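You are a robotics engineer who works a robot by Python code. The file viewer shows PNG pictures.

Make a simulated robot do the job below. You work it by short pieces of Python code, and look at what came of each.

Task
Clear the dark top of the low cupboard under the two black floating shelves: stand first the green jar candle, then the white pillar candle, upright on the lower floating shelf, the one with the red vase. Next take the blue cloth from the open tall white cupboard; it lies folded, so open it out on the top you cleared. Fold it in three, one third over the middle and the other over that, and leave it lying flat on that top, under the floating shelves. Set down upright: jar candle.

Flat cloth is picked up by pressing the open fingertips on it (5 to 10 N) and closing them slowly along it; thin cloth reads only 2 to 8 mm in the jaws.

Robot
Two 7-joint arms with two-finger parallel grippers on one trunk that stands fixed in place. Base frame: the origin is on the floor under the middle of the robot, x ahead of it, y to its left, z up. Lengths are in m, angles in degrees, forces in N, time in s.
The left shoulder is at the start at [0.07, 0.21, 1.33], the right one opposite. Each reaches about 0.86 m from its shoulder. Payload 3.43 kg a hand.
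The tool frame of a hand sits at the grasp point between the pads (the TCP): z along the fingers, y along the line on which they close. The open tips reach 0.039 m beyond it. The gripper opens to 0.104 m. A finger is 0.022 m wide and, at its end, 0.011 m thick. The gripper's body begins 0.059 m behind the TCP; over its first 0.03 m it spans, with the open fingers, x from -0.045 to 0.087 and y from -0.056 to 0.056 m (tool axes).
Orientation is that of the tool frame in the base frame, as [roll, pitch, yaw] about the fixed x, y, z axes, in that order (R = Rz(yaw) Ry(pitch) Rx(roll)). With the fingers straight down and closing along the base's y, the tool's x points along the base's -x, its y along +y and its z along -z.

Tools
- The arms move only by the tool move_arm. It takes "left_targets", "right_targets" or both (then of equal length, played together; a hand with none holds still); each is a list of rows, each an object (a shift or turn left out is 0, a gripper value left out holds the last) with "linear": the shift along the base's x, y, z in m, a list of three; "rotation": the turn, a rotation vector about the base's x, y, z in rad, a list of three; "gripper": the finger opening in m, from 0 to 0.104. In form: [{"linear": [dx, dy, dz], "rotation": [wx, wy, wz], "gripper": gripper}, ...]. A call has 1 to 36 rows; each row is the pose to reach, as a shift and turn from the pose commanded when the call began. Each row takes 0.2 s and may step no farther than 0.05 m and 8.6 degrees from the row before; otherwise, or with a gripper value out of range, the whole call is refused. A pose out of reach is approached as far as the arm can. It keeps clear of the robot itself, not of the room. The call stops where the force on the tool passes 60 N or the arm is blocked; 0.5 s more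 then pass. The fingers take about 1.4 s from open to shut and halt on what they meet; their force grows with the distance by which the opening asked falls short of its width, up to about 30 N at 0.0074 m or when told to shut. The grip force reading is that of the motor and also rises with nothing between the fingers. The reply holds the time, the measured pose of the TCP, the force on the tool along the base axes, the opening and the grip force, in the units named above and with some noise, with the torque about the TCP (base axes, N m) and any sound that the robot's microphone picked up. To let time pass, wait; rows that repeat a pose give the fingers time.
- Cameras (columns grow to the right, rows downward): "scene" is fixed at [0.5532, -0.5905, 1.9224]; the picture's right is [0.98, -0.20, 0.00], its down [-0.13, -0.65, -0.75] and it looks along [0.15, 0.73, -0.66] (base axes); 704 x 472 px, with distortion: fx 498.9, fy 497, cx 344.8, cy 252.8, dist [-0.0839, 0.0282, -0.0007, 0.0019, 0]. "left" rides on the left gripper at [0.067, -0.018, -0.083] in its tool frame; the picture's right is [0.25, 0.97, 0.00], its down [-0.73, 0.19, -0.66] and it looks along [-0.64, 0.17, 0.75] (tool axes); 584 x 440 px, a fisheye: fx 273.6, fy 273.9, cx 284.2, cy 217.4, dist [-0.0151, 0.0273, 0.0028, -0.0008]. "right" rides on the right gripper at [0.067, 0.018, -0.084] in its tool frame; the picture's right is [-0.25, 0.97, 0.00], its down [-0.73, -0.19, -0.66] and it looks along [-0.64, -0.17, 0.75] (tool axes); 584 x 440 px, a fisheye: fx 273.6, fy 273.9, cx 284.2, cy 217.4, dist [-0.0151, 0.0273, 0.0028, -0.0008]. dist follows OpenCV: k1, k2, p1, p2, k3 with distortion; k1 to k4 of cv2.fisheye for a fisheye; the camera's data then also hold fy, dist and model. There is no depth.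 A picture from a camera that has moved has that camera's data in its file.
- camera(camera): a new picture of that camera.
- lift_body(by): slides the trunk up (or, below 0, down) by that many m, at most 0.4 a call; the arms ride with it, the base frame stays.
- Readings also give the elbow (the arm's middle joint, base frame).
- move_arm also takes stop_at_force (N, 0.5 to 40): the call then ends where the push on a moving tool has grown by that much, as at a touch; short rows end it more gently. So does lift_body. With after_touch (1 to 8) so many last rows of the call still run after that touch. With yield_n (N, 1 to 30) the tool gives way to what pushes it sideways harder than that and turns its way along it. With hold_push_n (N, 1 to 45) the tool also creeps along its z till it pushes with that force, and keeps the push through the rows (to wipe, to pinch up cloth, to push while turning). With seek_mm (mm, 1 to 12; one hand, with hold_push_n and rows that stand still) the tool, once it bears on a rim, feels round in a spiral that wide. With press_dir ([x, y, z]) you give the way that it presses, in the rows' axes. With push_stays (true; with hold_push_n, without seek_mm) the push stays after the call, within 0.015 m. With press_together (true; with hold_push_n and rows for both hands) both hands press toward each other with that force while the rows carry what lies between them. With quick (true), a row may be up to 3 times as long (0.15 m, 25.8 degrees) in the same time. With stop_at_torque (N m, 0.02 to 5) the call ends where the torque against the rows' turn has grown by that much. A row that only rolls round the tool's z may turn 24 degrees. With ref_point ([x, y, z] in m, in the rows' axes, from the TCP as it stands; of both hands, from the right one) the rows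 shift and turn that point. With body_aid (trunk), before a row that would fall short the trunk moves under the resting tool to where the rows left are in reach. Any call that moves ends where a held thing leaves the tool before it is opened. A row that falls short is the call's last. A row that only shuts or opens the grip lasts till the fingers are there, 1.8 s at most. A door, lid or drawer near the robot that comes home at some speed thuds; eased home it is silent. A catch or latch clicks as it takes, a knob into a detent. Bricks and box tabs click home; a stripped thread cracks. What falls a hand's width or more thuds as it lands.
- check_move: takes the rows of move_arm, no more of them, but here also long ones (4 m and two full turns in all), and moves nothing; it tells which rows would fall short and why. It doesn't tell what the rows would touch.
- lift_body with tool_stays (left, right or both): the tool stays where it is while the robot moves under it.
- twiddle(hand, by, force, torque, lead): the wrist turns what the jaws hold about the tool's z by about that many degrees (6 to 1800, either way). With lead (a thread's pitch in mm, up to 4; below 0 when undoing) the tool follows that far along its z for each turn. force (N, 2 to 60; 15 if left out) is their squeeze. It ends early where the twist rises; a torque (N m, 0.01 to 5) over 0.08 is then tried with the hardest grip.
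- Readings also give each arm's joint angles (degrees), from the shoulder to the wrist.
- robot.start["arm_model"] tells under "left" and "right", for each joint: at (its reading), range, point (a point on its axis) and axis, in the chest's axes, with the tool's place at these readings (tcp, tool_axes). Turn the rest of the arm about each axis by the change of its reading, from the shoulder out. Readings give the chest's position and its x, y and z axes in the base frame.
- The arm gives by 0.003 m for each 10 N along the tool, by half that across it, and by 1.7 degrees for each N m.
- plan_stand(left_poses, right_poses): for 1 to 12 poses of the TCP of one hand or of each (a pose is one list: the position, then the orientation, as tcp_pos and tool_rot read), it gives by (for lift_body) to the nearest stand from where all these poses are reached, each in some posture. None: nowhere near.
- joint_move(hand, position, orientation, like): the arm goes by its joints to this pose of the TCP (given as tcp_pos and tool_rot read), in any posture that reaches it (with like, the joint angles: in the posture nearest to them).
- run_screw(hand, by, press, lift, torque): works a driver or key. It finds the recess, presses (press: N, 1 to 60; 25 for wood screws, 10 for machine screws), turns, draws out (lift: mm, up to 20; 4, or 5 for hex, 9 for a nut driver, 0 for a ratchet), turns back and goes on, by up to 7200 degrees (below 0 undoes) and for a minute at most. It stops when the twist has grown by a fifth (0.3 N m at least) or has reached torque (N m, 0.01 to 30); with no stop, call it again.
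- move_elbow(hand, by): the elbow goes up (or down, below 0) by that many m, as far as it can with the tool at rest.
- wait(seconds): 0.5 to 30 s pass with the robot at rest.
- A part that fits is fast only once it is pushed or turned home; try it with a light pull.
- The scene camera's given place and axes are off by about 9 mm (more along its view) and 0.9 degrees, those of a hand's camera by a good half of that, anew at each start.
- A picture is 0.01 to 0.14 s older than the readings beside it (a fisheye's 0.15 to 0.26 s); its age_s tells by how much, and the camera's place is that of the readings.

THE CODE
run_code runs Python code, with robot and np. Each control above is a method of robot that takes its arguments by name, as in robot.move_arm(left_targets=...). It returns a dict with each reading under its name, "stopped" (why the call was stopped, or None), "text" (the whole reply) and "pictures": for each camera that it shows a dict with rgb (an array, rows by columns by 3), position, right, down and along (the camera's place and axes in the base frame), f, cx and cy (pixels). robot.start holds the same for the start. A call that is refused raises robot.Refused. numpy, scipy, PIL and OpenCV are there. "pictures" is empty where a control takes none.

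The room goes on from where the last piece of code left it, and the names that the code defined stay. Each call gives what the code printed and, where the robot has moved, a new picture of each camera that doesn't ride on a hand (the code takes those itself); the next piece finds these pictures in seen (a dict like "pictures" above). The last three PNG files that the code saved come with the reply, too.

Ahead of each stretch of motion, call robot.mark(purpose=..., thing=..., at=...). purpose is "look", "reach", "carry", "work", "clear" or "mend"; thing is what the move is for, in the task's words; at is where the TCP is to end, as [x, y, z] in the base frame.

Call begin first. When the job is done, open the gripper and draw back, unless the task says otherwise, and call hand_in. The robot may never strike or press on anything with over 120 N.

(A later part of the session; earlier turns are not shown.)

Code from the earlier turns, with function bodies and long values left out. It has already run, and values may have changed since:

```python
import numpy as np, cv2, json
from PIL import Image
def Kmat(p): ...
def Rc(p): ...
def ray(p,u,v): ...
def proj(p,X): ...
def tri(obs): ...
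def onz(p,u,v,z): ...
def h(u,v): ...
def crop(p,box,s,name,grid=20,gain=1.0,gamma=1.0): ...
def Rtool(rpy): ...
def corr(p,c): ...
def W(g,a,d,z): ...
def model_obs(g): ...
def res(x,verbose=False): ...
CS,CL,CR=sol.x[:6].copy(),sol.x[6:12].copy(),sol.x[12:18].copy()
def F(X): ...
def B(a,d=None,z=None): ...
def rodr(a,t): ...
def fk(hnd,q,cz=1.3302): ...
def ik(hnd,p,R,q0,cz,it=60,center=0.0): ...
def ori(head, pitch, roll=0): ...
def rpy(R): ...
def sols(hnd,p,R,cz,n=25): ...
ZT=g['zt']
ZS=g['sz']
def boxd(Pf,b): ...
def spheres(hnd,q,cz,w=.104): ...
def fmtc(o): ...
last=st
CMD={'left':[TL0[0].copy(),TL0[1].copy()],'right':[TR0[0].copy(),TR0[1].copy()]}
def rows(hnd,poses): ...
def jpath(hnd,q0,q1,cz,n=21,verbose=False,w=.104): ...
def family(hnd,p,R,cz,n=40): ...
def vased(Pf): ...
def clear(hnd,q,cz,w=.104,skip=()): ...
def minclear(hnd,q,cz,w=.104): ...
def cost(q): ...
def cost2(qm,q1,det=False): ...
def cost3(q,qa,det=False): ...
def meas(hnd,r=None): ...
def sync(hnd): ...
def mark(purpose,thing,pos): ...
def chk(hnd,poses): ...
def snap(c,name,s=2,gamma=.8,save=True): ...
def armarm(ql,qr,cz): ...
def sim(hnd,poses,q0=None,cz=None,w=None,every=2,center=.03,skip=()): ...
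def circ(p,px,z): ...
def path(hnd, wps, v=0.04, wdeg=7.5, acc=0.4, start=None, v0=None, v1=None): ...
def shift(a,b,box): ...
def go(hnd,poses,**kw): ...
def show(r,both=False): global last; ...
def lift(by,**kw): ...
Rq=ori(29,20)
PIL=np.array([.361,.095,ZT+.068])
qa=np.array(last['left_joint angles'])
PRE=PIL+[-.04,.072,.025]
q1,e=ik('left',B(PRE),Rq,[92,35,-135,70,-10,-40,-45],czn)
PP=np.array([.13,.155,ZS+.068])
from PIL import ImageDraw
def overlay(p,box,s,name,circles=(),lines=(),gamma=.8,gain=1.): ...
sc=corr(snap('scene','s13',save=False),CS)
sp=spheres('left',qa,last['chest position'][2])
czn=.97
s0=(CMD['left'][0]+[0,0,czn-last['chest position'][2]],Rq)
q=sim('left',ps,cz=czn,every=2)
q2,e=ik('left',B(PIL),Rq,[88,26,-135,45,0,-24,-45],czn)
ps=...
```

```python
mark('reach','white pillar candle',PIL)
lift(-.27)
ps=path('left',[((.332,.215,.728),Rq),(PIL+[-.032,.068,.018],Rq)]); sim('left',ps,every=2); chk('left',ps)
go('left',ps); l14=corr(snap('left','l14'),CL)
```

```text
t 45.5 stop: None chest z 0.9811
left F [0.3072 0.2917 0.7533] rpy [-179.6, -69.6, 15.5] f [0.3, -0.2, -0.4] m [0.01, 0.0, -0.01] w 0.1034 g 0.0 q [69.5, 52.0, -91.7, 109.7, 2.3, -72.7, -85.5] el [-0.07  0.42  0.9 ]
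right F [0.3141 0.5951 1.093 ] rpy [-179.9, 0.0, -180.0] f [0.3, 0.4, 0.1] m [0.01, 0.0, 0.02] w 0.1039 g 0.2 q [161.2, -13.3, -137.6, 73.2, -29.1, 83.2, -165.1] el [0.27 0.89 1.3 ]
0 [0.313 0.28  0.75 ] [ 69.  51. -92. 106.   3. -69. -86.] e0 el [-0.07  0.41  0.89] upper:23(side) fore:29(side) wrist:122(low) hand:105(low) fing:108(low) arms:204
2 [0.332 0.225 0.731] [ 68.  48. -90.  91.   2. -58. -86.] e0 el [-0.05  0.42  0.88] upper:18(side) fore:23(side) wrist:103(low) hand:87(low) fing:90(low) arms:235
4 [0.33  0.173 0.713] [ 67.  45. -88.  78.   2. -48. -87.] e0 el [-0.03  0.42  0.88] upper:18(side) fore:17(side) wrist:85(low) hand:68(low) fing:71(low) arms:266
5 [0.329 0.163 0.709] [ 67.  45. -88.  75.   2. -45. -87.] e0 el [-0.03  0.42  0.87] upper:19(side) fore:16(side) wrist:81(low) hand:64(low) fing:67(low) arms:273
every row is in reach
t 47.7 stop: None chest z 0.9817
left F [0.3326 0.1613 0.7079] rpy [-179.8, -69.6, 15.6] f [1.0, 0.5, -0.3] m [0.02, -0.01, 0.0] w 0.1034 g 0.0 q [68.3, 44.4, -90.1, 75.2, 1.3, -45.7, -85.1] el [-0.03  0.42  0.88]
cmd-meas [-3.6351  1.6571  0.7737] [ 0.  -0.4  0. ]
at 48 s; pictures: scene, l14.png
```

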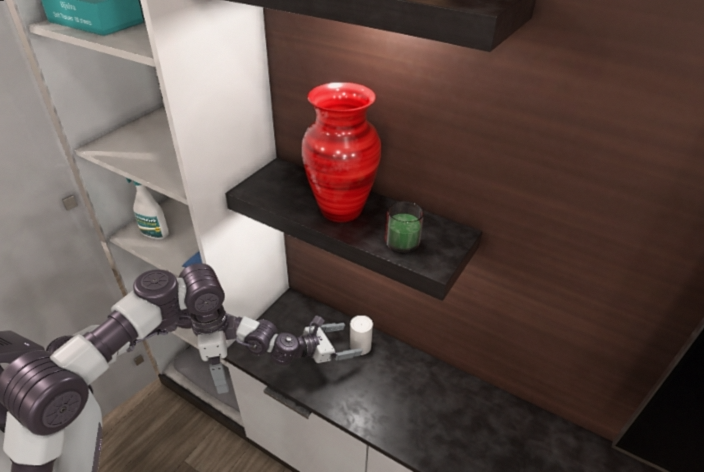

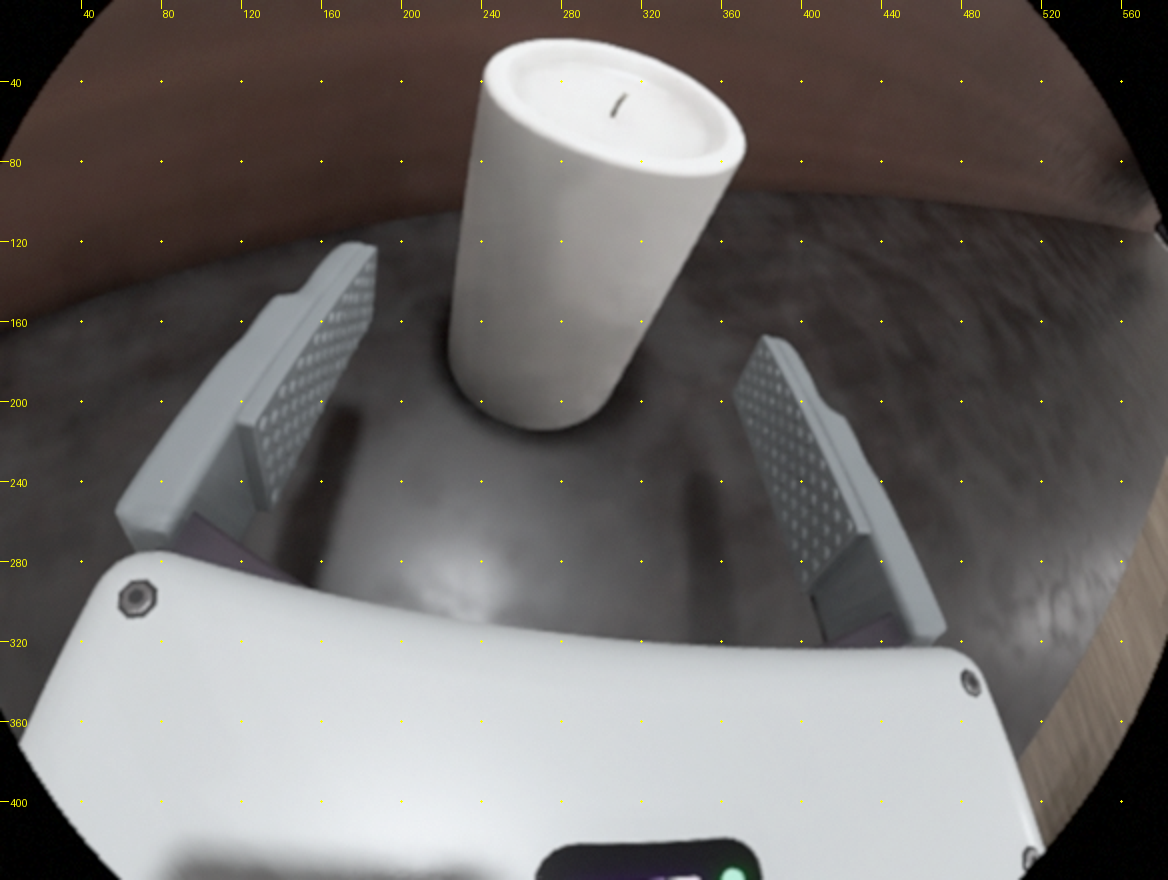

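```python
c1=circ(l14,[(224,175),(233,198),(268,214),(298,204)],ZT+.001); print('base',c1)
for z in(.738,.742): print('top',circ(l14,[(241,38),(255,22),(285,19),(335,33),(366,58),(371,74),(345,87),(300,80),(258,58)],z))
CMD['left'][0]=meas('left')[0]
if np.linalg.norm(c1[0][:2]-PIL[:2])<.01:
    ps=path('left',[(PIL+[.001,0,0],Rq)],v=.03); ps+=[(ps[-1][0],Rq,0.0),(ps[-1][0],Rq,0.0)]
    go('left',ps); snap('left','l15'); ZPG=last['left_tcp_pos'][2]-ZT
    mark('carry','white pillar candle',PP)
    ps=path('left',[(PIL+[.001,.005,.04],Rq)],v=.012,acc=.25); ps+=[ps[-1]]
    go('left',ps); snap('left','l16')
```

```text
base (array([0.3693, 0.0906, 0.0343]), np.float64(6e-05))
top (array([0.3729, 0.0848, 0.0369]), np.float64(0.00075))
top (array([0.3676, 0.0921, 0.0346]), np.float64(0.0007))
t 50.4 stop: None chest z 0.9817
left F [0.3647 0.0934 0.6912] rpy [179.8, -69.5, 16.0] f [0.4, -0.8, 0.7] m [0.05, 0.13, 0.03] w 0.0655 g 28.2 q [69.2, 31.2, -89.0, 43.0, -0.5, -26.6, -85.1] el [0.05 0.43 0.87]
['left_mean force: [0.59, -0.75, 0.55]', 'right_mean force: [0.08, -0.13, 0.12]']
cmd-meas [-2.7499  1.5636 -0.5263] [ 0.2 -0.5  0. ]
t 52.9 stop: None chest z 0.9818
left F [0.36   0.0995 0.7292] rpy [179.8, -69.7, 16.0] f [-0.8, 0.4, -4.0] m [0.03, 0.02, -0.01] w 0.0655 g 27.6 q [72.2, 36.4, -87.5, 54.1, -4.5, -32.7, -85.1] el [0.02 0.42 0.89]
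cmd-meas [1.97   0.5392 1.4737] [ 0.1 -0.3  0. ]
at 53 s; pictures: scene, l15.png, l16.png
```

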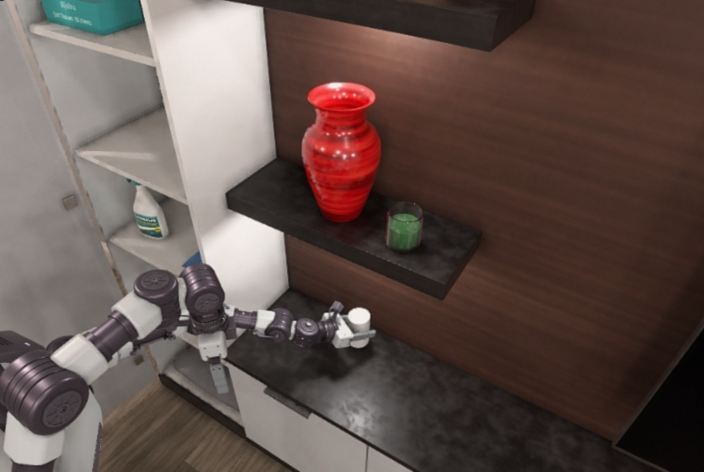

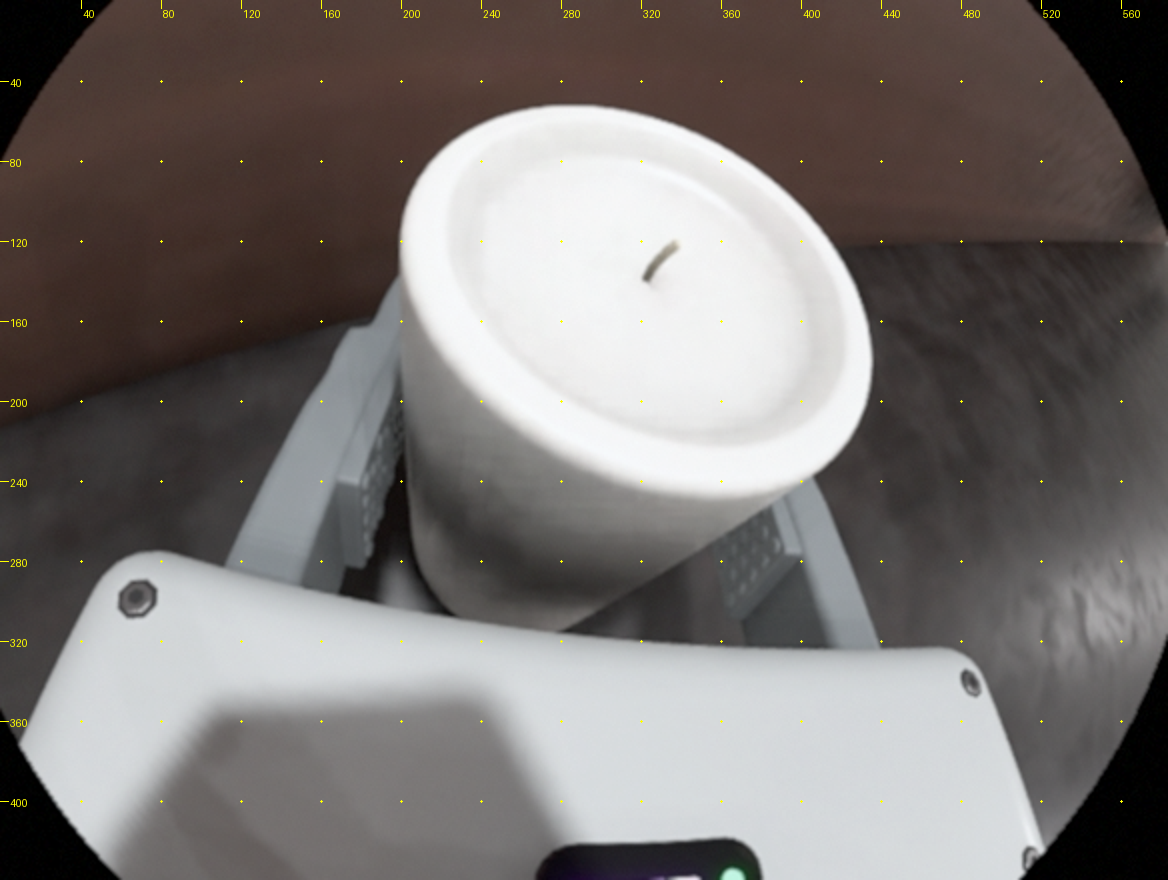

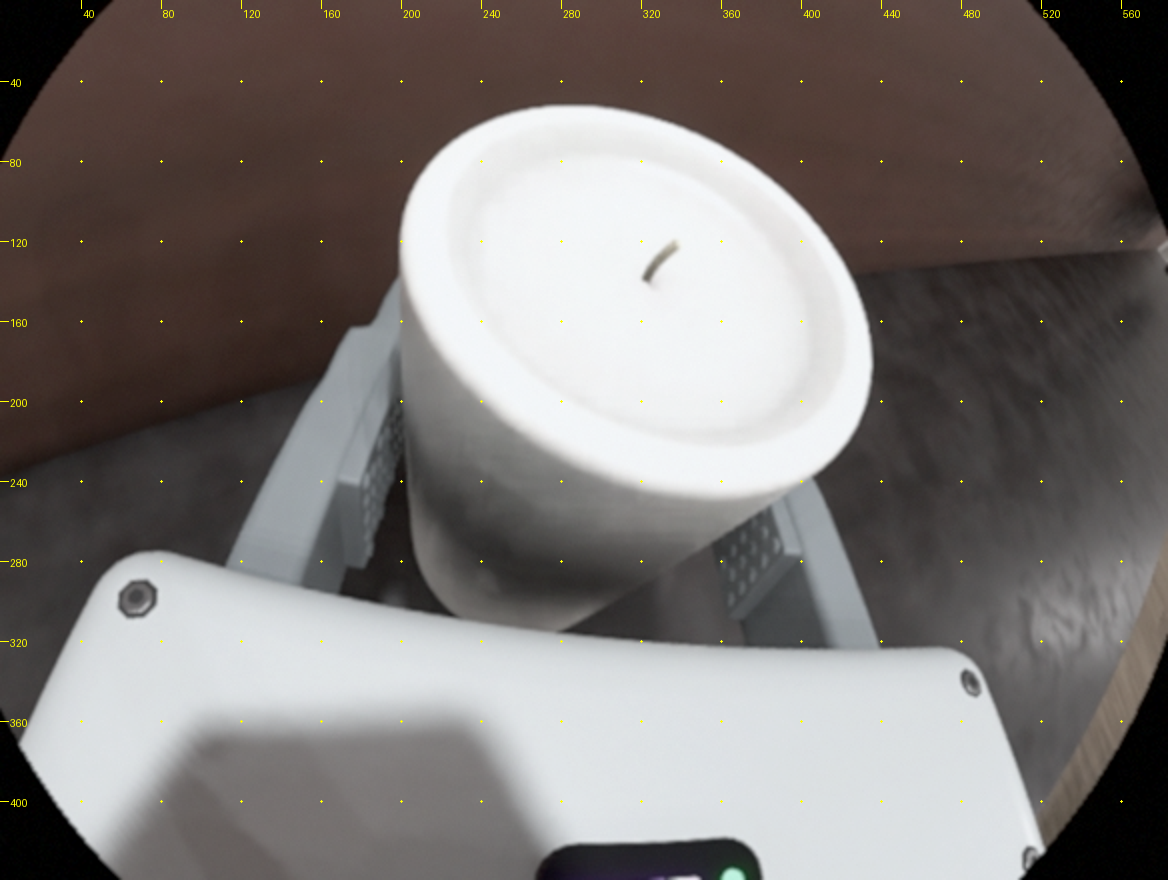

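```python
PP=np.array([.128,.152,ZS+ZPG])
W1=[((.325,.15,.86),ori(25,20)),((.235,.258,.99),ori(17,20)),((.175,.295,1.16),ori(8,20)),((.155,.265,1.262),ori(3,20))]
ps=path('left',W1,v=.024,wdeg=3,acc=.25); print(len(ps)); sim('left',ps,every=2); chk('left',ps+[(B(PP+[0,0,.01]),ori(0,20),None)])
```

```text
30
0 [0.361 0.101 0.736] [ 72.  36. -87.  53.  -5. -32. -86.] e0 el [0.03 0.42 0.89] upper:30(side) fore:37(side) wrist:108(low) hand:92(low) fing:48(wall) arms:236
2 [0.355 0.11  0.764] [ 74.  39. -84.  60.  -8. -38. -86.] e0 el [0.01 0.42 0.9 ] upper:19(side) fore:24(side) wrist:136(low) hand:120(low) fing:57(wall) arms:242
4 [0.344 0.125 0.808] [ 76.  43. -80.  71. -15. -45. -84.] e0 el [-0.01  0.41  0.92] upper:12(side) fore:10(side) wrist:180(low) hand:145(wall) fing:73(wall) arms:220
6 [0.329 0.144 0.849] [ 77.  46. -75.  80. -25. -52. -80.] e0 el [-0.03  0.41  0.93] upper:10(side) fore:5(side) wrist:153(shelf) hand:142(shelf) fing:92(wall) arms:190
8 [0.311 0.168 0.886] [ 78.  49. -67.  88. -38. -59. -73.] e0 el [-0.04  0.41  0.94] upper:13(side) fore:3(side) wrist:137(shelf) hand:105(shelf) fing:117(wall) arms:164
10 [0.289 0.198 0.916] [ 77.  48. -57.  95. -59. -65. -59.] e0 el [-0.05  0.4   0.94] upper:13(side) fore:8(side) wrist:133(shelf) hand:78(shelf) fing:147(wall) arms:140
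12 [0.265 0.227 0.945] [ 96.  49. -77. 102. -82. -60. -26.] e0 el [-0.05  0.4   1.01] upper:10(side) fore:17(side) wrist:127(shelf) hand:65(shelf) fing:148(shelf) arms:94
14 [0.242 0.252 0.978] [ 124.   45. -113.  110.  -82.  -47.   -2.] e0 el [-0.05  0.43  1.12] upper:32(side) fore:48(side) wrist:124(shelf) hand:64(shelf) fing:125(shelf) arms:61
16 [0.222 0.268 1.018] [ 138.   41. -125.  114.  -82.  -39.    5.] e0 el [-0.06  0.46  1.18] upper:61(side) fore:79(side) wrist:121(shelf) hand:72(shelf) fing:96(shelf) arms:54
18 [0.205 0.281 1.061] [ 147.   38. -130.  114.  -82.  -31.    8.] e0 el [-0.07  0.49  1.22] upper:88(c3) fore:109(side) wrist:125(shelf) hand:86(shelf) fing:62(shelf) arms:58
20 [0.19  0.29  1.105] [ 155.   35. -133.  113.  -82.  -24.    6.] e0 el [-0.08  0.52  1.25] upper:116(c3) fore:136(side) wrist:134(side) hand:103(shelf) fing:31(shelf) arms:60
22 [0.177 0.295 1.15 ] [ 160.   33. -134.  108.  -82.  -18.    2.] e0 el [-0.08  0.55  1.27] upper:143(side) fore:157(side) wrist:129(side) hand:111(side) fing:28(shelf) arms:62
24 [0.167 0.29  1.196] [ 163.   31. -135.   99.  -82.  -13.   -5.] e0 el [-0.08  0.56  1.28] upper:159(side) fore:166(side) wrist:122(side) hand:102(side) fing:30(shelf) arms:58
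26 [0.159 0.277 1.236] [ 164.   29. -135.   89.  -82.  -10.  -13.] e0 el [-0.08  0.57  1.28] upper:164(side) fore:165(side) wrist:113(side) hand:95(side) fing:54(shelf) arms:58
28 [0.156 0.267 1.258] [ 163.   28. -135.   81.  -82.   -9.  -19.] e0 el [-0.07  0.57  1.29] upper:164(side) fore:161(side) wrist:109(side) hand:93(side) fing:72(shelf) arms:62
29 [0.155 0.265 1.262] [ 163.   27. -135.   80.  -82.   -9.  -20.] e0 el [-0.07  0.57  1.29] upper:164(side) fore:159(side) wrist:108(side) hand:92(side) fing:76(vase) arms:63
every row is in reach
at 53 s; pictures: scene
```

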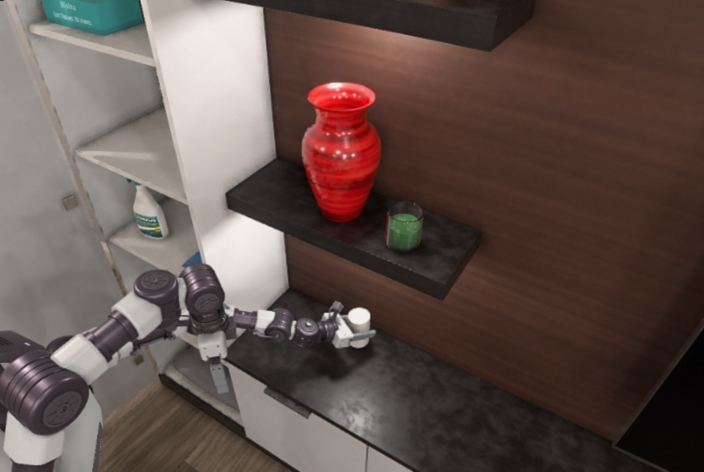

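```python
def simq(hnd,poses,q0=None,center=.03,w=None):
    q=np.array(q0 if q0 is not None else last[hnd+'_joint angles']); cz=last['chest position'][2]; w=w or last[hnd+'_width']; oth=np.array(last['right_joint angles'])
    mc={}; me=0; mj=0; ma=9
    for p,R,gr in poses:
        qn,e=ik(hnd,p,R,q,cz,center=center); mj=max(mj,abs(qn-q).max()); q=qn; me=max(me,e)
        if gr is not None: w=gr
        for k,v in clear(hnd,q,cz,w).items(): mc[k]=min(mc.get(k,(9,'')),v)
        if hnd=='left': ma=min(ma,armarm(q,oth,cz))
    print('end',q.round(0),f'err {me*1000:.0f} maxstep {mj:.0f} arms {ma*1000:.0f}',fmtc(mc)); return q
for w1,w2 in [(((.35,.17,.82),ori(18,20)),((.25,.27,.98),ori(14,20))),(((.35,.19,.80),ori(14,20)),((.26,.27,.97),ori(14,20))),(((.36,.16,.84),ori(12,20)),((.26,.26,.98),ori(10,20))),(((.36,.15,.86),ori(5,20)),((.25,.26,.99),ori(5,20)))]:
    ps=path('left',[w1,w2]+W1[2:],v=.024,wdeg=3,acc=.25); print(len(ps),end=' '); simq('left',ps); simq('left',ps,center=0); chk('left',ps+[(B(PP+[0,0,.01]),ori(0,20),None)])
```

```text
31 end [  96.   34.  -28.   91.    9. -113. -163.] err 43 maxstep 45 arms 51 upper:11(side) fore:24(side) wrist:104(side) hand:81(shelf) fing:-4(shelf)
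end [  96.   34.  -28.   91.    9. -113. -163.] err 43 maxstep 50 arms 50 upper:11(side) fore:24(side) wrist:104(side) hand:81(shelf) fing:-4(shelf)
every row is in reach
31 end [  94.   30.  -18.   91.   -9. -113. -153.] err 43 maxstep 27 arms 48 upper:18(side) fore:31(side) wrist:104(side) hand:83(shelf) fing:-4(shelf)
end [  96.   34.  -28.   91.    9. -113. -163.] err 43 maxstep 34 arms 48 upper:11(side) fore:24(side) wrist:104(side) hand:83(shelf) fing:-4(shelf)
every row is in reach
31 end [  94.   31.  -19.   91.   -8. -113. -154.] err 43 maxstep 42 arms 47 upper:18(side) fore:33(side) wrist:103(side) hand:74(shelf) fing:-4(shelf)
end [  94.   30.  -18.   91.   -9. -113. -153.] err 43 maxstep 47 arms 47 upper:19(side) fore:33(side) wrist:104(side) hand:74(shelf) fing:-4(shelf)
every row is in reach
33 end [  94.   30.  -18.   91.  -10. -113. -153.] err 43 maxstep 22 arms 45 upper:18(side) fore:34(side) wrist:104(side) hand:71(shelf) fing:-4(shelf)
end [  94.   30.  -18.   91.   -9. -113. -153.] err 43 maxstep 29 arms 45 upper:18(side) fore:34(side) wrist:104(side) hand:71(shelf) fing:-4(shelf)
every row is in reach
at 53 s; pictures: scene
```

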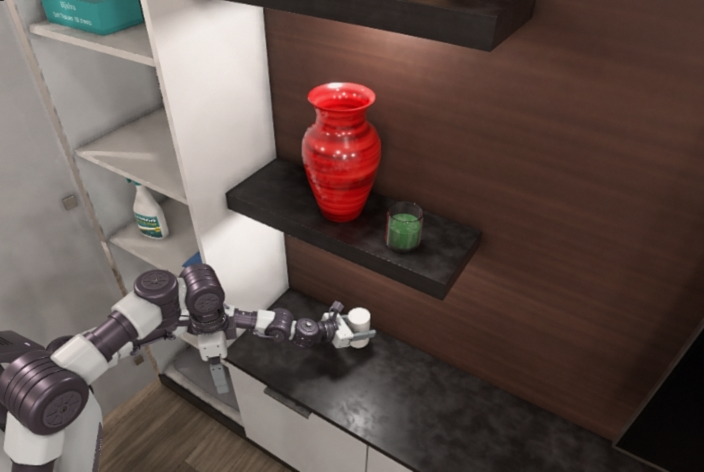

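```python
cz=last['chest position'][2]
qe,e=ik('left',*CMD['left'],[92,30,-135,54,-5,-30,-43],cz); print(qe.round(0),F(fk('left',qe,cz)[2][3]),F(last['left_elbow']))
for w1,w2 in [(((.35,.17,.82),ori(18,20)),((.25,.27,.98),ori(14,20))),(((.34,.15,.85),ori(22,20)),((.24,.26,.99),ori(15,20))),(((.36,.15,.86),ori(10,20)),((.25,.26,.99),ori(10,20)))]:
    ps=path('left',[w1,w2]+W1[2:],v=.024,wdeg=3,acc=.25); print(len(ps),end=' '); simq('left',ps,qe); simq('left',ps,qe,center=0)
ps=path('left',[((.345,.155,.85),ori(18,20)),((.24,.26,.99),ori(14,20))]+W1[2:],v=.024,wdeg=3,acc=.25); sim('left',ps,qe,every=2);
```

```text
[  90.   28. -135.   51.   -6.  -28.  -43.] [0.0736 0.4243 0.958 ] [0.0233 0.4233 0.8915]
31 end [ 163.   27. -135.   80.  -82.   -9.  -20.] err 0 maxstep 25 arms 19 upper:11(side) fore:19(side) wrist:107(low) hand:81(shelf) fing:27(shelf)
end [ 163.   27. -137.   80.  -81.   -8.  -19.] err 0 maxstep 8 arms 19 upper:20(side) fore:33(side) wrist:107(low) hand:81(shelf) fing:27(shelf)
30 end [ 163.   27. -135.   80.  -82.   -9.  -20.] err 0 maxstep 15 arms 41 upper:9(side) fore:13(side) wrist:108(side) hand:67(shelf) fing:26(shelf)
end [ 163.   27. -137.   80.  -81.   -8.  -19.] err 0 maxstep 8 arms 41 upper:18(side) fore:32(side) wrist:108(side) hand:67(shelf) fing:26(shelf)
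31 end [ 163.   27. -135.   80.  -82.   -9.  -20.] err 0 maxstep 20 arms 9 upper:28(side) fore:37(side) wrist:108(side) hand:69(shelf) fing:27(shelf)
end [ 163.   27. -137.   80.  -81.   -8.  -19.] err 0 maxstep 10 arms 9 upper:36(side) fore:51(side) wrist:108(side) hand:69(shelf) fing:27(shelf)
0 [0.362 0.102 0.736] [  89.   30. -131.   53.   -7.  -30.  -47.] e0 el [0.07 0.42 0.96] upper:38(side) fore:57(side) wrist:108(low) hand:92(low) fing:49(wall) arms:180
2 [0.36  0.113 0.764] [  91.   33. -122.   60.  -13.  -36.  -51.] e0 el [0.05 0.42 0.97] upper:27(side) fore:42(side) wrist:136(low) hand:119(low) fing:61(wall) arms:194
4 [0.354 0.133 0.807] [  93.   37. -112.   69.  -23.  -45.  -52.] e0 el [0.03 0.41 0.99] upper:18(side) fore:30(side) wrist:179(low) hand:155(wall) fing:82(wall) arms:192
6 [0.345 0.154 0.849] [  94.   39. -102.   76.  -38.  -54.  -48.] e0 el [0.02 0.41 1.  ] upper:16(side) fore:24(side) wrist:169(shelf) hand:142(shelf) fing:106(wall) arms:150
8 [0.328 0.18  0.885] [ 94.  41. -92.  84. -52. -60. -43.] e0 el [0.   0.41 1.  ] upper:11(side) fore:19(side) wrist:155(shelf) hand:106(shelf) fing:132(wall) arms:118
10 [0.303 0.208 0.915] [ 94.  43. -82.  91. -72. -63. -30.] e0 el [-0.01  0.41  1.01] upper:10(side) fore:18(side) wrist:140(shelf) hand:83(shelf) fing:160(wall) arms:90
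12 [0.275 0.233 0.944] [ 113.   42. -105.  100.  -82.  -53.   -6.] e0 el [-0.01  0.42  1.08] upper:18(side) fore:32(side) wrist:133(shelf) hand:71(shelf) fing:151(shelf) arms:50
14 [0.248 0.255 0.977] [ 129.   39. -122.  109.  -82.  -44.    7.] e0 el [-0.02  0.45  1.15] upper:41(side) fore:59(side) wrist:128(shelf) hand:68(shelf) fing:128(shelf) arms:36
16 [0.226 0.269 1.018] [ 139.   37. -129.  112.  -82.  -37.   10.] e0 el [-0.04  0.47  1.2 ] upper:66(side) fore:86(side) wrist:123(shelf) hand:75(shelf) fing:97(shelf) arms:38
18 [0.208 0.281 1.06 ] [ 148.   35. -132.  114.  -82.  -30.   10.] e0 el [-0.05  0.5   1.23] upper:93(side) fore:114(side) wrist:126(shelf) hand:88(shelf) fing:63(shelf) arms:47
20 [0.192 0.29  1.104] [ 155.   34. -134.  112.  -82.  -23.    7.] e0 el [-0.07  0.53  1.25] upper:119(side) fore:138(side) wrist:135(shelf) hand:104(shelf) fing:32(shelf) arms:56
22 [0.178 0.295 1.15 ] [ 160.   33. -134.  108.  -82.  -18.    2.] e0 el [-0.08  0.55  1.27] upper:143(side) fore:157(side) wrist:129(side) hand:111(side) fing:28(shelf) arms:61
24 [0.167 0.29  1.196] [ 163.   31. -135.   99.  -82.  -13.   -5.] e0 el [-0.08  0.56  1.28] upper:159(side) fore:166(side) wrist:121(side) hand:102(side) fing:30(shelf) arms:58
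26 [0.159 0.277 1.236] [ 164.   29. -135.   89.  -82.  -10.  -13.] e0 el [-0.08  0.57  1.28] upper:164(side) fore:165(side) wrist:113(side) hand:95(side) fing:54(shelf) arms:58
28 [0.156 0.267 1.258] [ 163.   28. -135.   81.  -82.   -9.  -19.] e0 el [-0.07  0.57  1.29] upper:164(side) fore:161(side) wrist:109(side) hand:93(side) fing:72(shelf) arms:62
29 [0.155 0.265 1.262] [ 163.   27. -135.   80.  -82.   -9.  -20.] e0 el [-0.07  0.57  1.29] upper:164(side) fore:159(side) wrist:108(side) hand:92(side) fing:76(vase) arms:63
at 53 s; pictures: none, as the robot has not moved
```

```python
mark('carry','white pillar candle',PP)
show(robot.move_elbow(hand='left',by=.065)); CMD['left'][0]=meas('left')[0]
ps=path('left',[((.345,.155,.85),ori(18,20)),((.24,.26,.99),ori(14,20))]+W1[2:],v=.024,wdeg=3,acc=.25); q=simq('left',ps)
txt=robot.check_move(left_targets=rows('left',ps))['text']; print(txt)
if 'every row' in txt and q[0]>140:
    go('left',ps); l17=corr(snap('left','l17'),CL)
```

```text
t 54.4 stop: None chest z 0.9823
left F [0.3611 0.0998 0.73  ] rpy [179.7, -69.6, 16.0] f [-0.3, 0.2, -3.4] m [0.01, 0.0, 0.02] w 0.0655 g 27.7 q [87.9, 31.8, -126.6, 53.8, -6.0, -30.2, -51.2] el [0.06 0.42 0.95]
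end [ 163.   27. -135.   80.  -82.   -9.  -20.] err 0 maxstep 21 arms 36 upper:9(side) fore:17(side) wrist:108(low) hand:68(shelf) fing:26(shelf)
every row is in reach
t 60.8 stop: None chest z 0.9783
left F [0.155  0.2625 1.2627] rpy [-179.0, -69.8, 40.8] f [0.9, -0.1, -3.8] m [0.02, -0.01, -0.01] w 0.0655 g 28.3 q [162.7, 27.1, -133.7, 78.8, -82.8, -9.2, -21.2] el [-0.07  0.58  1.28]
cmd-meas [ 0.0465  2.5119 -0.7   ] [-0.1 -0.4  0.1]
at 61 s; pictures: scene, l17.png
```

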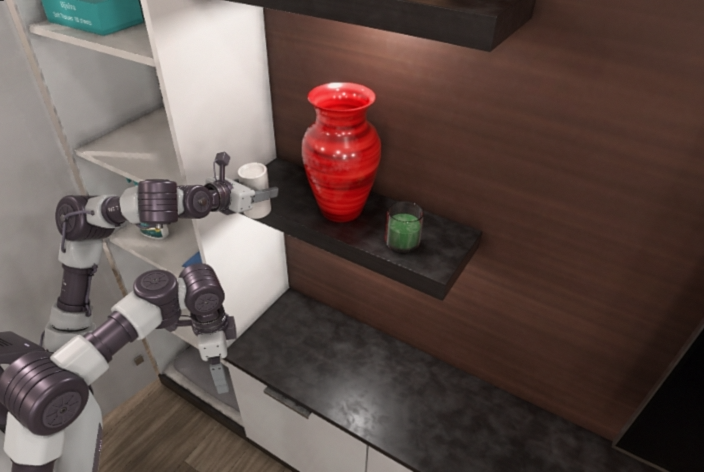

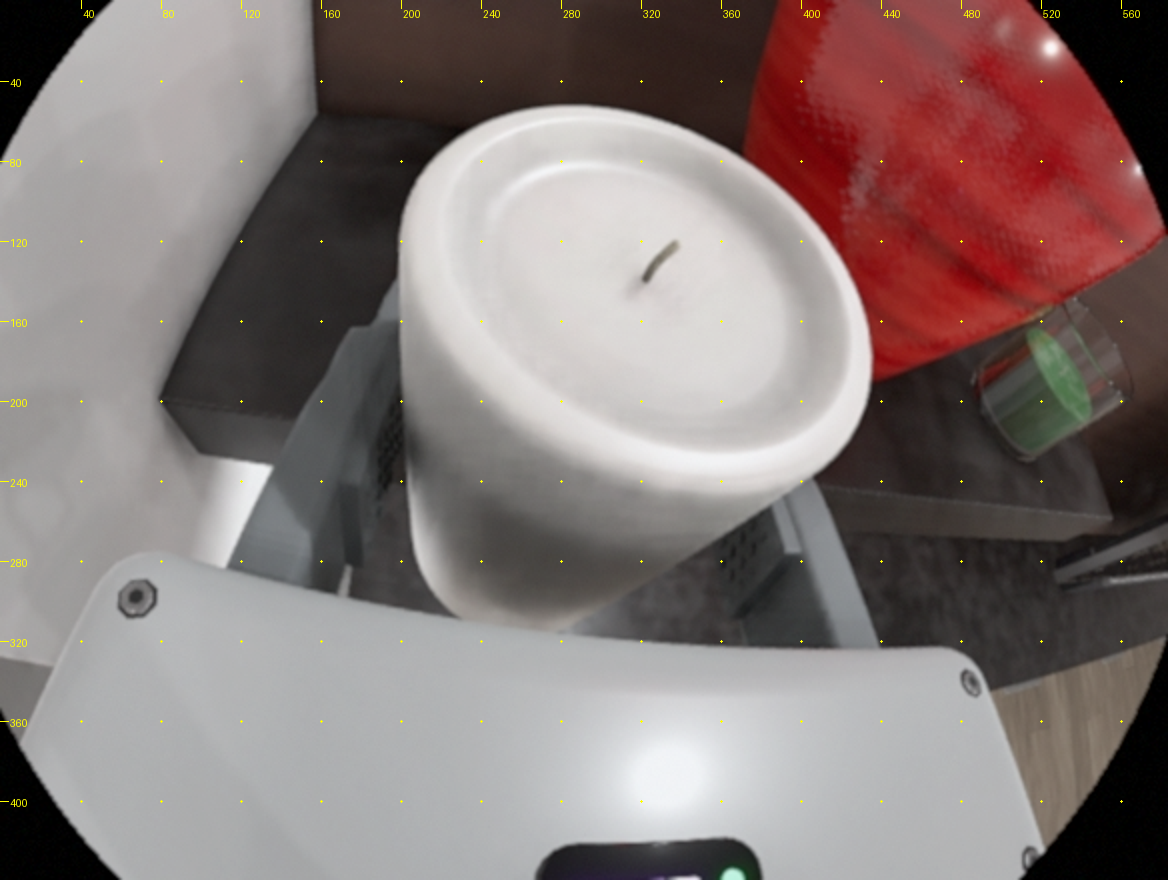

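```python
print(F(onz(l17,80,200,ZS)),F(onz(l17,158.5,56.5,ZS)))
PP=np.array([.122,.145,ZS+ZPG]); Rpp=ori(0,20)
ps=path('left',[(PP+[.006,.04,.024],ori(1,20)),(PP+[0,0,.012],Rpp)],v=.02,wdeg=3,acc=.25); simq('left',ps); 
txt=robot.check_move(left_targets=rows('left',ps+[(B(PP+[0,0,-.012]),Rpp,None)]))['text']; print(txt)
mark('carry','white pillar candle',PP)
if 'every row' in txt:
    go('left',ps)
    go('left',[(B(PP+[0,0,dz]),Rpp,None) for dz in np.arange(.009,-.0121,-.003)],stop_at_force=4.0)
    snap('left','l18')
```

```text
[0.0017 0.2211 1.1672] [-0.0009 -0.0029  1.1672]
end [ 146.   34. -118.   52.  -77.  -24.  -47.] err 0 maxstep 5 arms 66 upper:92(side) fore:35(side) wrist:60(side) hand:60(vase) fing:53(vase)
every row is in reach
t 63.8 stop: None chest z 0.9779
left F [0.1226 0.1435 1.2476] rpy [179.8, -69.9, 45.0] f [-0.3, 0.2, -3.8] m [0.02, -0.01, -0.01] w 0.0655 g 27.5 q [150.2, 32.1, -130.0, 54.4, -73.3, -15.9, -42.0] el [-0.04  0.52  1.24]
cmd-meas [-0.6416  1.494   0.084 ] [ 0.1 -0.   0. ]
t 65.6 stop: stopped in row 6 (left hand): the force on the tool changed by as much as was asked; the commanded pose now lies on the row's line, as far along as the tool got chest z 0.9779
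left F [0.1208 0.1441 1.2349] rpy [179.9, -69.7, 45.1] f [0.7, -0.3, -2.1] m [-0.03, 0.01, 0.04] w 0.0655 g 27.7 q [150.0, 33.8, -129.5, 58.2, -73.6, -17.7, -39.8] el [-0.05  0.51  1.24]
cmd-meas [0. 0. 0.] [ 0.2 -0.2 -0.2]
at 66 s; pictures: scene, l18.png
```

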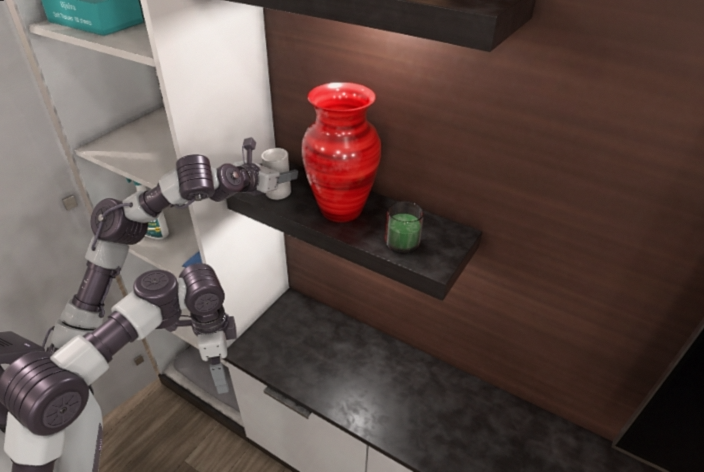

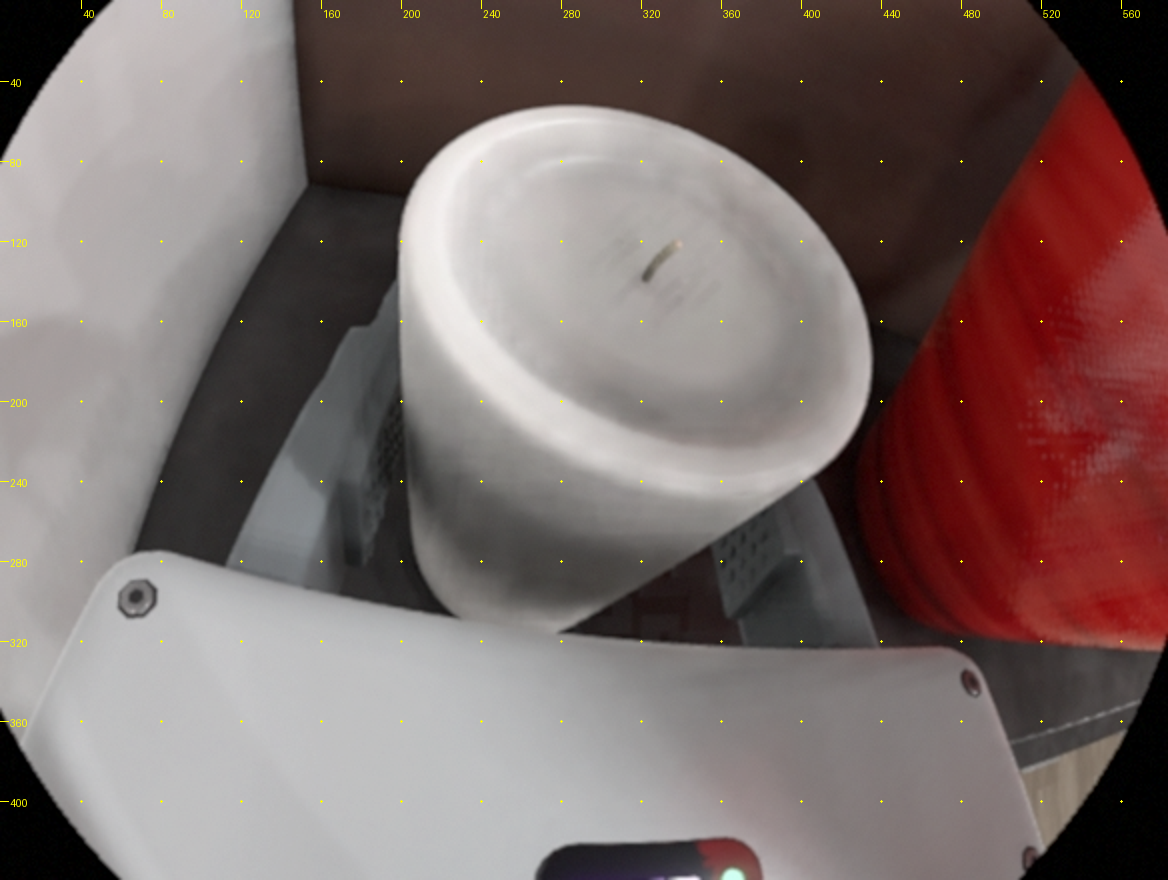

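```python
here=F(CMD['left'][0])
WP=[(here+[0,.10,.012],Rpp),((.09,.37,1.2),ori(0,38)),((-.02,.42,1.09),ori(0,52)),((-.125,.365,.985),ori(0,42))]
ps=[(CMD['left'][0],Rpp,.095)]+path('left',WP,v=.042); print(len(ps)); sim('left',ps,every=1,w=.095); chk('left',ps)
```

```text
17
0 [0.121 0.144 1.235] [ 148.   35. -126.   57.  -74.  -20.  -42.] e0 el [-0.05  0.51  1.23] upper:97(side) fore:42(side) wrist:57(side) hand:54(shelf) fing:43(vase) arms:151
1 [0.121 0.16  1.239] [ 149.   35. -123.   60.  -78.  -22.  -40.] e0 el [-0.06  0.51  1.23] upper:100(side) fore:47(side) wrist:58(side) hand:62(side) fing:45(vase) arms:143
2 [0.121 0.191 1.244] [ 153.   35. -125.   67.  -82.  -21.  -33.] e0 el [-0.07  0.52  1.24] upper:115(side) fore:72(side) wrist:66(side) hand:62(side) fing:50(side) arms:122
3 [0.121 0.232 1.247] [ 161.   32. -135.   78.  -82.  -13.  -23.] e0 el [-0.08  0.55  1.27] upper:149(side) fore:114(side) wrist:74(side) hand:62(side) fing:50(side) arms:95
4 [0.119 0.272 1.244] [ 167.   28. -141.   84.  -82.   -4.  -17.] e0 el [-0.09  0.59  1.29] upper:182(side) fore:152(side) wrist:81(side) hand:60(side) fing:48(side) arms:80
5 [0.112 0.31  1.233] [ 168.   23. -145.   84.  -82.    6.  -15.] e26 el [-0.07  0.61  1.3 ] upper:195(side) fore:176(side) wrist:99(side) hand:72(side) fing:55(shelf) arms:59
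6 [0.102 0.345 1.217] [ 168.   22. -145.   86.  -82.   11.  -12.] e53 el [-0.06  0.61  1.3 ] upper:198(side) fore:188(side) wrist:112(side) hand:83(side) fing:55(shelf) arms:49
7 [0.086 0.375 1.195] [ 168.   22. -145.   90.  -82.   16.   -8.] e77 el [-0.06  0.61  1.3 ] upper:197(side) fore:192(side) wrist:119(side) hand:89(side) fing:70(shelf) arms:45
8 [0.062 0.394 1.169] [ 168.   24. -145.   97.  -82.   18.   -3.] e98 el [-0.07  0.6   1.3 ] upper:192(side) fore:189(side) wrist:119(side) hand:87(side) fing:68(side) arms:50
9 [0.035 0.407 1.143] [ 168.   27. -145.  106.  -82.   19.    4.] e114 el [-0.08  0.59  1.29] upper:186(side) fore:185(side) wrist:116(side) hand:82(side) fing:55(side) arms:61
10 [0.007 0.417 1.116] [ 168.   29. -145.  115.  -82.   18.   11.] e126 el [-0.1   0.58  1.28] upper:181(side) fore:184(side) wrist:114(side) hand:73(side) fing:42(side) arms:68
11 [-0.022  0.42   1.088] [ 168.   32. -145.  126.  -82.   17.   20.] e135 el [-0.11  0.57  1.28] upper:173(c3) fore:186(side) wrist:116(side) hand:65(side) fing:38(side) arms:74
12 [-0.05   0.415  1.06 ] [ 168.   31. -145.  142.  -82.   11.   36.] e137 el [-0.1   0.58  1.28] upper:177(c3) fore:200(side) wrist:133(side) hand:77(side) fing:57(side) arms:66
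13 [-0.078  0.403  1.032] [ 168.   34. -145.  142.  -82.   11.   35.] e146 el [-0.11  0.57  1.27] upper:164(c3) fore:193(side) wrist:126(side) hand:68(side) fing:54(side) arms:78
14 [-0.102  0.386  1.008] [ 168.   37. -145.  142.  -82.    9.   33.] e162 el [-0.13  0.56  1.26] upper:152(c3) fore:180(c3) wrist:118(side) hand:60(side) fing:48(side) arms:92
15 [-0.118  0.372  0.992] [ 168.   40. -145.  142.  -82.    7.   32.] e176 el [-0.14  0.55  1.25] upper:143(c3) fore:170(c3) wrist:112(side) hand:53(side) fing:43(side) arms:102
16 [-0.125  0.365  0.985] [ 168.   41. -145.  142.  -82.    6.   31.] e184 el [-0.15  0.54  1.25] upper:138(c3) fore:165(c3) wrist:108(side) hand:50(side) fing:40(side) arms:108
left hand would fall short: row 6, 7, 8, 9, 10, 11, 12, 13, 14, 15, 16, 17 (row 6: joint 1, 5 at its end (1 is at the shoulder); short by 0.022 m and 2.0 degrees; another posture of the arm reaches the last pose; with body_aid the robot looks for a place from which the rows are in reach)
at 66 s; pictures: scene
```

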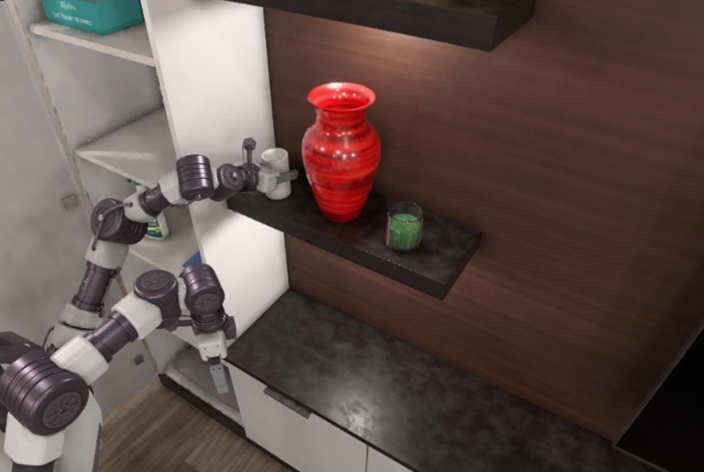

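```python
cz=last['chest position'][2]
for pos,R in [((-.125,.365,.985),ori(0,42)),((-.125,.345,.975),ori(10,45)),((-.125,.25,.905),ori(0,55)),((-.125,.25,.905),ori(15,55))]:
    print(pos)
    for q1 in sorted([q for q in family('left',B(pos),R,cz,30) if q[1]<90 and q[2]<0],key=lambda q:q[2]):
        print('  ',q1.round(0),F(fk('left',q1,cz)[2][3]).round(2),fmtc(clear('left',q1,cz,.06)))
for WP in ([(here+[0,.10,.012],ori(3,20)),((.115,.335,1.19),ori(28,24)),((.02,.405,1.07),ori(30,42)),((-.115,.35,.98),ori(12,45))],
           [(here+[0,.10,.012],ori(3,20)),((.115,.335,1.17),ori(25,22)),((.02,.40,1.0),ori(25,45)),((-.115,.35,.96),ori(10,48))]):
    ps=[(CMD['left'][0],Rpp,.095)]+path('left',WP,v=.042); print(len(ps)); sim('left',ps,every=2,w=.095); chk('left',ps)
```

```text
(-0.125, 0.365, 0.985)
(-0.125, 0.345, 0.975)
(-0.125, 0.25, 0.905)
(-0.125, 0.25, 0.905)
17
0 [0.121 0.144 1.235] [ 148.   35. -126.   57.  -74.  -20.  -42.] e0 el [-0.05  0.51  1.23] upper:97(side) fore:42(side) wrist:57(side) hand:54(shelf) fing:43(vase) arms:151
2 [0.121 0.193 1.245] [ 154.   36. -124.   68.  -82.  -21.  -34.] e0 el [-0.07  0.52  1.24] upper:113(c3) fore:68(side) wrist:62(side) hand:59(side) fing:49(side) arms:126
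4 [0.12  0.269 1.242] [ 167.   37. -132.   90.  -82.  -11.  -24.] e0 el [-0.13  0.56  1.26] upper:154(c3) fore:125(side) wrist:65(side) hand:51(side) fing:43(side) arms:118
6 [0.117 0.322 1.204] [ 168.   51. -121.  106.  -82.   -9.  -28.] e17 el [-0.18  0.53  1.21] upper:121(c3) fore:127(side) wrist:63(side) hand:46(side) fing:36(shelf) arms:154
8 [0.093 0.369 1.149] [ 168.   59. -118.  117.  -82.   -3.  -25.] e47 el [-0.21  0.51  1.18] upper:108(c3) fore:132(c3) wrist:70(side) hand:50(side) fing:41(side) arms:157
10 [0.042 0.401 1.091] [ 168.   64. -121.  126.  -82.    1.  -21.] e89 el [-0.23  0.5   1.15] upper:105(c3) fore:124(c3) wrist:71(side) hand:46(side) fing:36(side) arms:155
12 [-0.02   0.4    1.037] [ 168.   53. -139.  137.  -82.   -3.    1.] e125 el [-0.19  0.52  1.2 ] upper:112(c3) fore:135(c3) wrist:85(side) hand:49(side) fing:22(side) arms:148
14 [-0.085  0.371  0.996] [ 168.   51. -145.  142.  -82.   -4.   13.] e152 el [-0.18  0.52  1.21] upper:115(c3) fore:138(c3) wrist:86(side) hand:38(side) fing:4(side) arms:145
16 [-0.115  0.35   0.98 ] [ 168.   52. -145.  142.  -82.   -4.   15.] e177 el [-0.19  0.52  1.2 ] upper:112(c3) fore:134(c3) wrist:84(side) hand:32(side) fing:5(side) arms:152
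left hand would fall short: row 7, 8, 9, 10, 11, 12, 13, 14, 15, 16, 17 (row 7: joint 1, 5 at its end (1 is at the shoulder); short by 0.033 m and 7.0 degrees; another posture of the arm reaches the last pose; with body_aid the robot looks for a place from which the rows are in reach)
17
0 [0.121 0.144 1.235] [ 148.   35. -126.   57.  -74.  -20.  -42.] e0 el [-0.05  0.51  1.23] upper:97(side) fore:42(side) wrist:57(side) hand:54(shelf) fing:43(vase) arms:151
2 [0.121 0.193 1.245] [ 154.   36. -124.   68.  -82.  -21.  -34.] e0 el [-0.07  0.52  1.24] upper:114(c3) fore:68(side) wrist:62(side) hand:59(side) fing:49(side) arms:126
4 [0.12  0.272 1.238] [ 167.   38. -132.   92.  -82.  -11.  -22.] e0 el [-0.13  0.56  1.26] upper:154(c3) fore:128(side) wrist:67(side) hand:51(side) fing:43(side) arms:117
6 [0.116 0.33  1.178] [ 168.   53. -122.  113.  -82.  -13.  -22.] e19 el [-0.19  0.52  1.2 ] upper:117(c3) fore:134(side) wrist:69(side) hand:49(side) fing:37(shelf) arms:152
8 [0.096 0.367 1.108] [ 168.   57. -124.  125.  -82.   -8.  -14.] e39 el [-0.2   0.52  1.19] upper:109(c3) fore:133(c3) wrist:81(side) hand:56(side) fing:45(side) arms:152
10 [0.057 0.392 1.038] [ 168.   57. -131.  136.  -82.   -5.   -3.] e59 el [-0.2   0.51  1.18] upper:107(c3) fore:130(c3) wrist:92(side) hand:60(side) fing:44(side) arms:150
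12 [-0.006  0.397  0.986] [ 168.   53. -143.  142.  -82.   -4.    8.] e86 el [-0.19  0.52  1.2 ] upper:111(c3) fore:134(c3) wrist:87(side) hand:44(side) fing:9(side) arms:152
14 [-0.079  0.369  0.963] [ 168.   53. -145.  142.  -82.   -2.   13.] e136 el [-0.19  0.52  1.2 ] upper:110(c3) fore:133(c3) wrist:84(side) hand:32(side) fing:9(side) arms:155
16 [-0.115  0.35   0.96 ] [ 168.   53. -145.  142.  -82.   -1.   16.] e171 el [-0.19  0.52  1.2 ] upper:111(c3) fore:133(c3) wrist:85(side) hand:30(side) fing:15(side) arms:154
left hand would fall short: row 6, 7, 8, 9, 10, 11, 12, 13, 14, 15, 16, 17 (row 6: joint 1, 5 at its end (1 is at the shoulder); short by 0.012 m and 2.0 degrees; another posture of the arm reaches the last pose; with body_aid the robot looks for a place from which the rows are in reach)
at 66 s; pictures: scene
```

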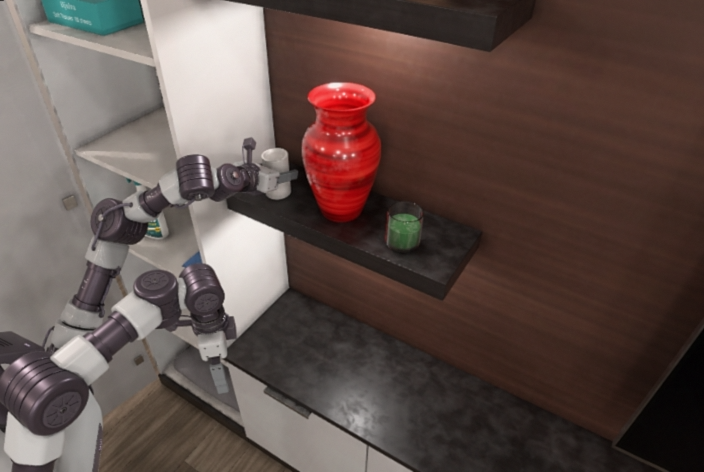

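```python
for czz in(.98,1.15,1.3,1.42):
  for pos,R in [((-.125,.35,.975),ori(0,45)),((-.125,.25,.90),ori(0,55))]:
    print(czz,pos)
    for q1 in sorted(family('left',B(pos),R,czz,30),key=lambda q:(q[1]>90,q[2])):
        if minclear('left',q1,czz,.06)>.005: print('  ',q1.round(0),F(fk('left',q1,czz)[2][3]).round(2),round(minclear('left',q1,czz,.06),3))
```

```text
0.98 (-0.125, 0.35, 0.975)
   [145.   1.  82. 135.  62.  -4. -17.] [0.07 0.59 1.27] 0.054
   [158.   1.  95. 135.  43.  -4. -16.] [0.02 0.64 1.31] 0.054
   [168.   2. 106. 135.  28.  -5. -16.] [-0.02  0.67  1.32] 0.054
   [ 30. 144. -29. 135. -50.  -4. -14.] [-0.29  0.69  1.23] 0.054
   [ 38. 131. -20. 135. -70.  -4. -14.] [-0.32  0.65  1.18] 0.054
   [ 42. 123. -14. 135. -82.  -4. -14.] [-0.33  0.62  1.14] 0.054
0.98 (-0.125, 0.25, 0.9)
1.15 (-0.125, 0.35, 0.975)
   [143.  28. 109. 142.  50. -39. -34.] [-0.05  0.49  1.38] 0.054
   [165.  36. 120. 141.  16. -41. -28.] [-0.15  0.54  1.41] 0.054
   [-17. 145. -61. 141.  19. -41. -29.] [-0.14  0.53  1.41] 0.054
   [ -8. 141. -57. 141.   5. -41. -26.] [-0.18  0.55  1.4 ] 0.054
   [ 49. 114. -56. 142. -65. -38. -14.] [-0.34  0.58  1.24] 0.054
   [ 15. 128. -51. 141. -29. -40. -20.] [-0.28  0.58  1.35] 0.054
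1.15 (-0.125, 0.25, 0.9)
1.3 (-0.125, 0.35, 0.975)
   [-64.  62.  44. 130. -38. -57. -60.] [-0.36  0.62  1.21] 0.054
   [-29.  39.  50. 129. -79. -60. -65.] [-0.29  0.67  1.06] 0.054
   [  7.   2.  51. 130.  54. -92. 118.] [-0.03  0.69  0.95] 0.053
   [ 17.  -5.  66. 130.  33. -91. 121.] [0.04 0.68 0.96] 0.054
   [ 32.  -9.  86. 130.   4. -91. 126.] [0.11 0.64 1.  ] 0.054
   [ 51.  -6. 110. 130. -31. -91. 132.] [0.15 0.58 1.07] 0.054
   [145.  65. 135. 130.  27. -57. -48.] [-0.22  0.46  1.39] 0.054
   [ 127.  124. -137.  130.  -49.  -58.  -61.] [-0.36  0.64  1.17] 0.054
   [ 142.  135. -134.  130.  -67.  -59.  -64.] [-0.33  0.66  1.1 ] 0.054
   [ 100.  111. -131.  130.  -27.  -57.  -57.] [-0.36  0.59  1.26] 0.054
   [  75.  106. -117.  130.  -14.  -57.  -56.] [-0.34  0.56  1.31] 0.054
   [ 34. 103. -87. 130.  -2. -57. -53.] [-0.32  0.53  1.34] 0.054
   [-11. 107. -57. 130.  13. -57. -51.] [-0.27  0.49  1.38] 0.054
   [-32. 113. -46. 130.  25. -57. -49.] [-0.23  0.47  1.39] 0.054
   [-61. 130. -44. 130.  52. -58. -44.] [-0.11  0.42  1.38] 0.043
   [-48. 121. -43. 130.  38. -57. -46.] [-0.17  0.44  1.4 ] 0.054
1.3 (-0.125, 0.25, 0.9)
1.42 (-0.125, 0.35, 0.975)
   [  68.   83. -145.  113.   30.  -56.  -64.] [-0.26  0.48  1.37] 0.054
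   [  56.   84. -132.  113.   29.  -56.  -66.] [-0.27  0.49  1.37] 0.054
   [  40.   85. -114.  113.   28.  -56.  -67.] [-0.28  0.49  1.37] 0.054
   [ 23.  85. -95. 113.  27. -56. -69.] [-0.28  0.5   1.36] 0.054
   [-19.  84. -49. 113.  25. -55. -73.] [-0.3   0.51  1.35] 0.054
   [-47.  71.  -8. 113.  17. -53. -85.] [-0.33  0.57  1.32] 0.054
   [ -43.   45.   15.  113.    0.  -52. -107.] [-0.33  0.68  1.22] 0.054
   [ -35.   28.   28.  113.  -11.  -52. -123.] [-0.28  0.74  1.15] 0.054
   [ -17.    5.   52.  113.  -28.  -56. -148.] [-0.14  0.78  1.08] 0.054
   [ 19. -11.  95. 112. -43. -65. 170.] [0.06 0.7  1.08] 0.054
   [ 41.  -9. 117. 112. -41. -70. 140.] [0.13 0.62 1.14] 0.054
   [ 61.   0. 133. 113. -12. -75.  88.] [0.15 0.53 1.23] 0.054
   [ 72.  12. 137. 113.  22. -74.  41.] [0.11 0.47 1.29] 0.054
   [ 77.  21. 141. 112.  35. -72.  19.] [0.07 0.44 1.32] 0.049
   [ 80.  27. 145. 112.  40. -71.   5.] [0.04 0.42 1.34] 0.023
   [168.  96. 123. 113.  26. -55. -72.] [-0.29  0.51  1.36] 0.054
   [149.  98. 145. 113.  24. -54. -75.] [-0.3   0.52  1.35] 0.054
1.42 (-0.125, 0.25, 0.9)
at 66 s; pictures: none, as the robot has not moved
```

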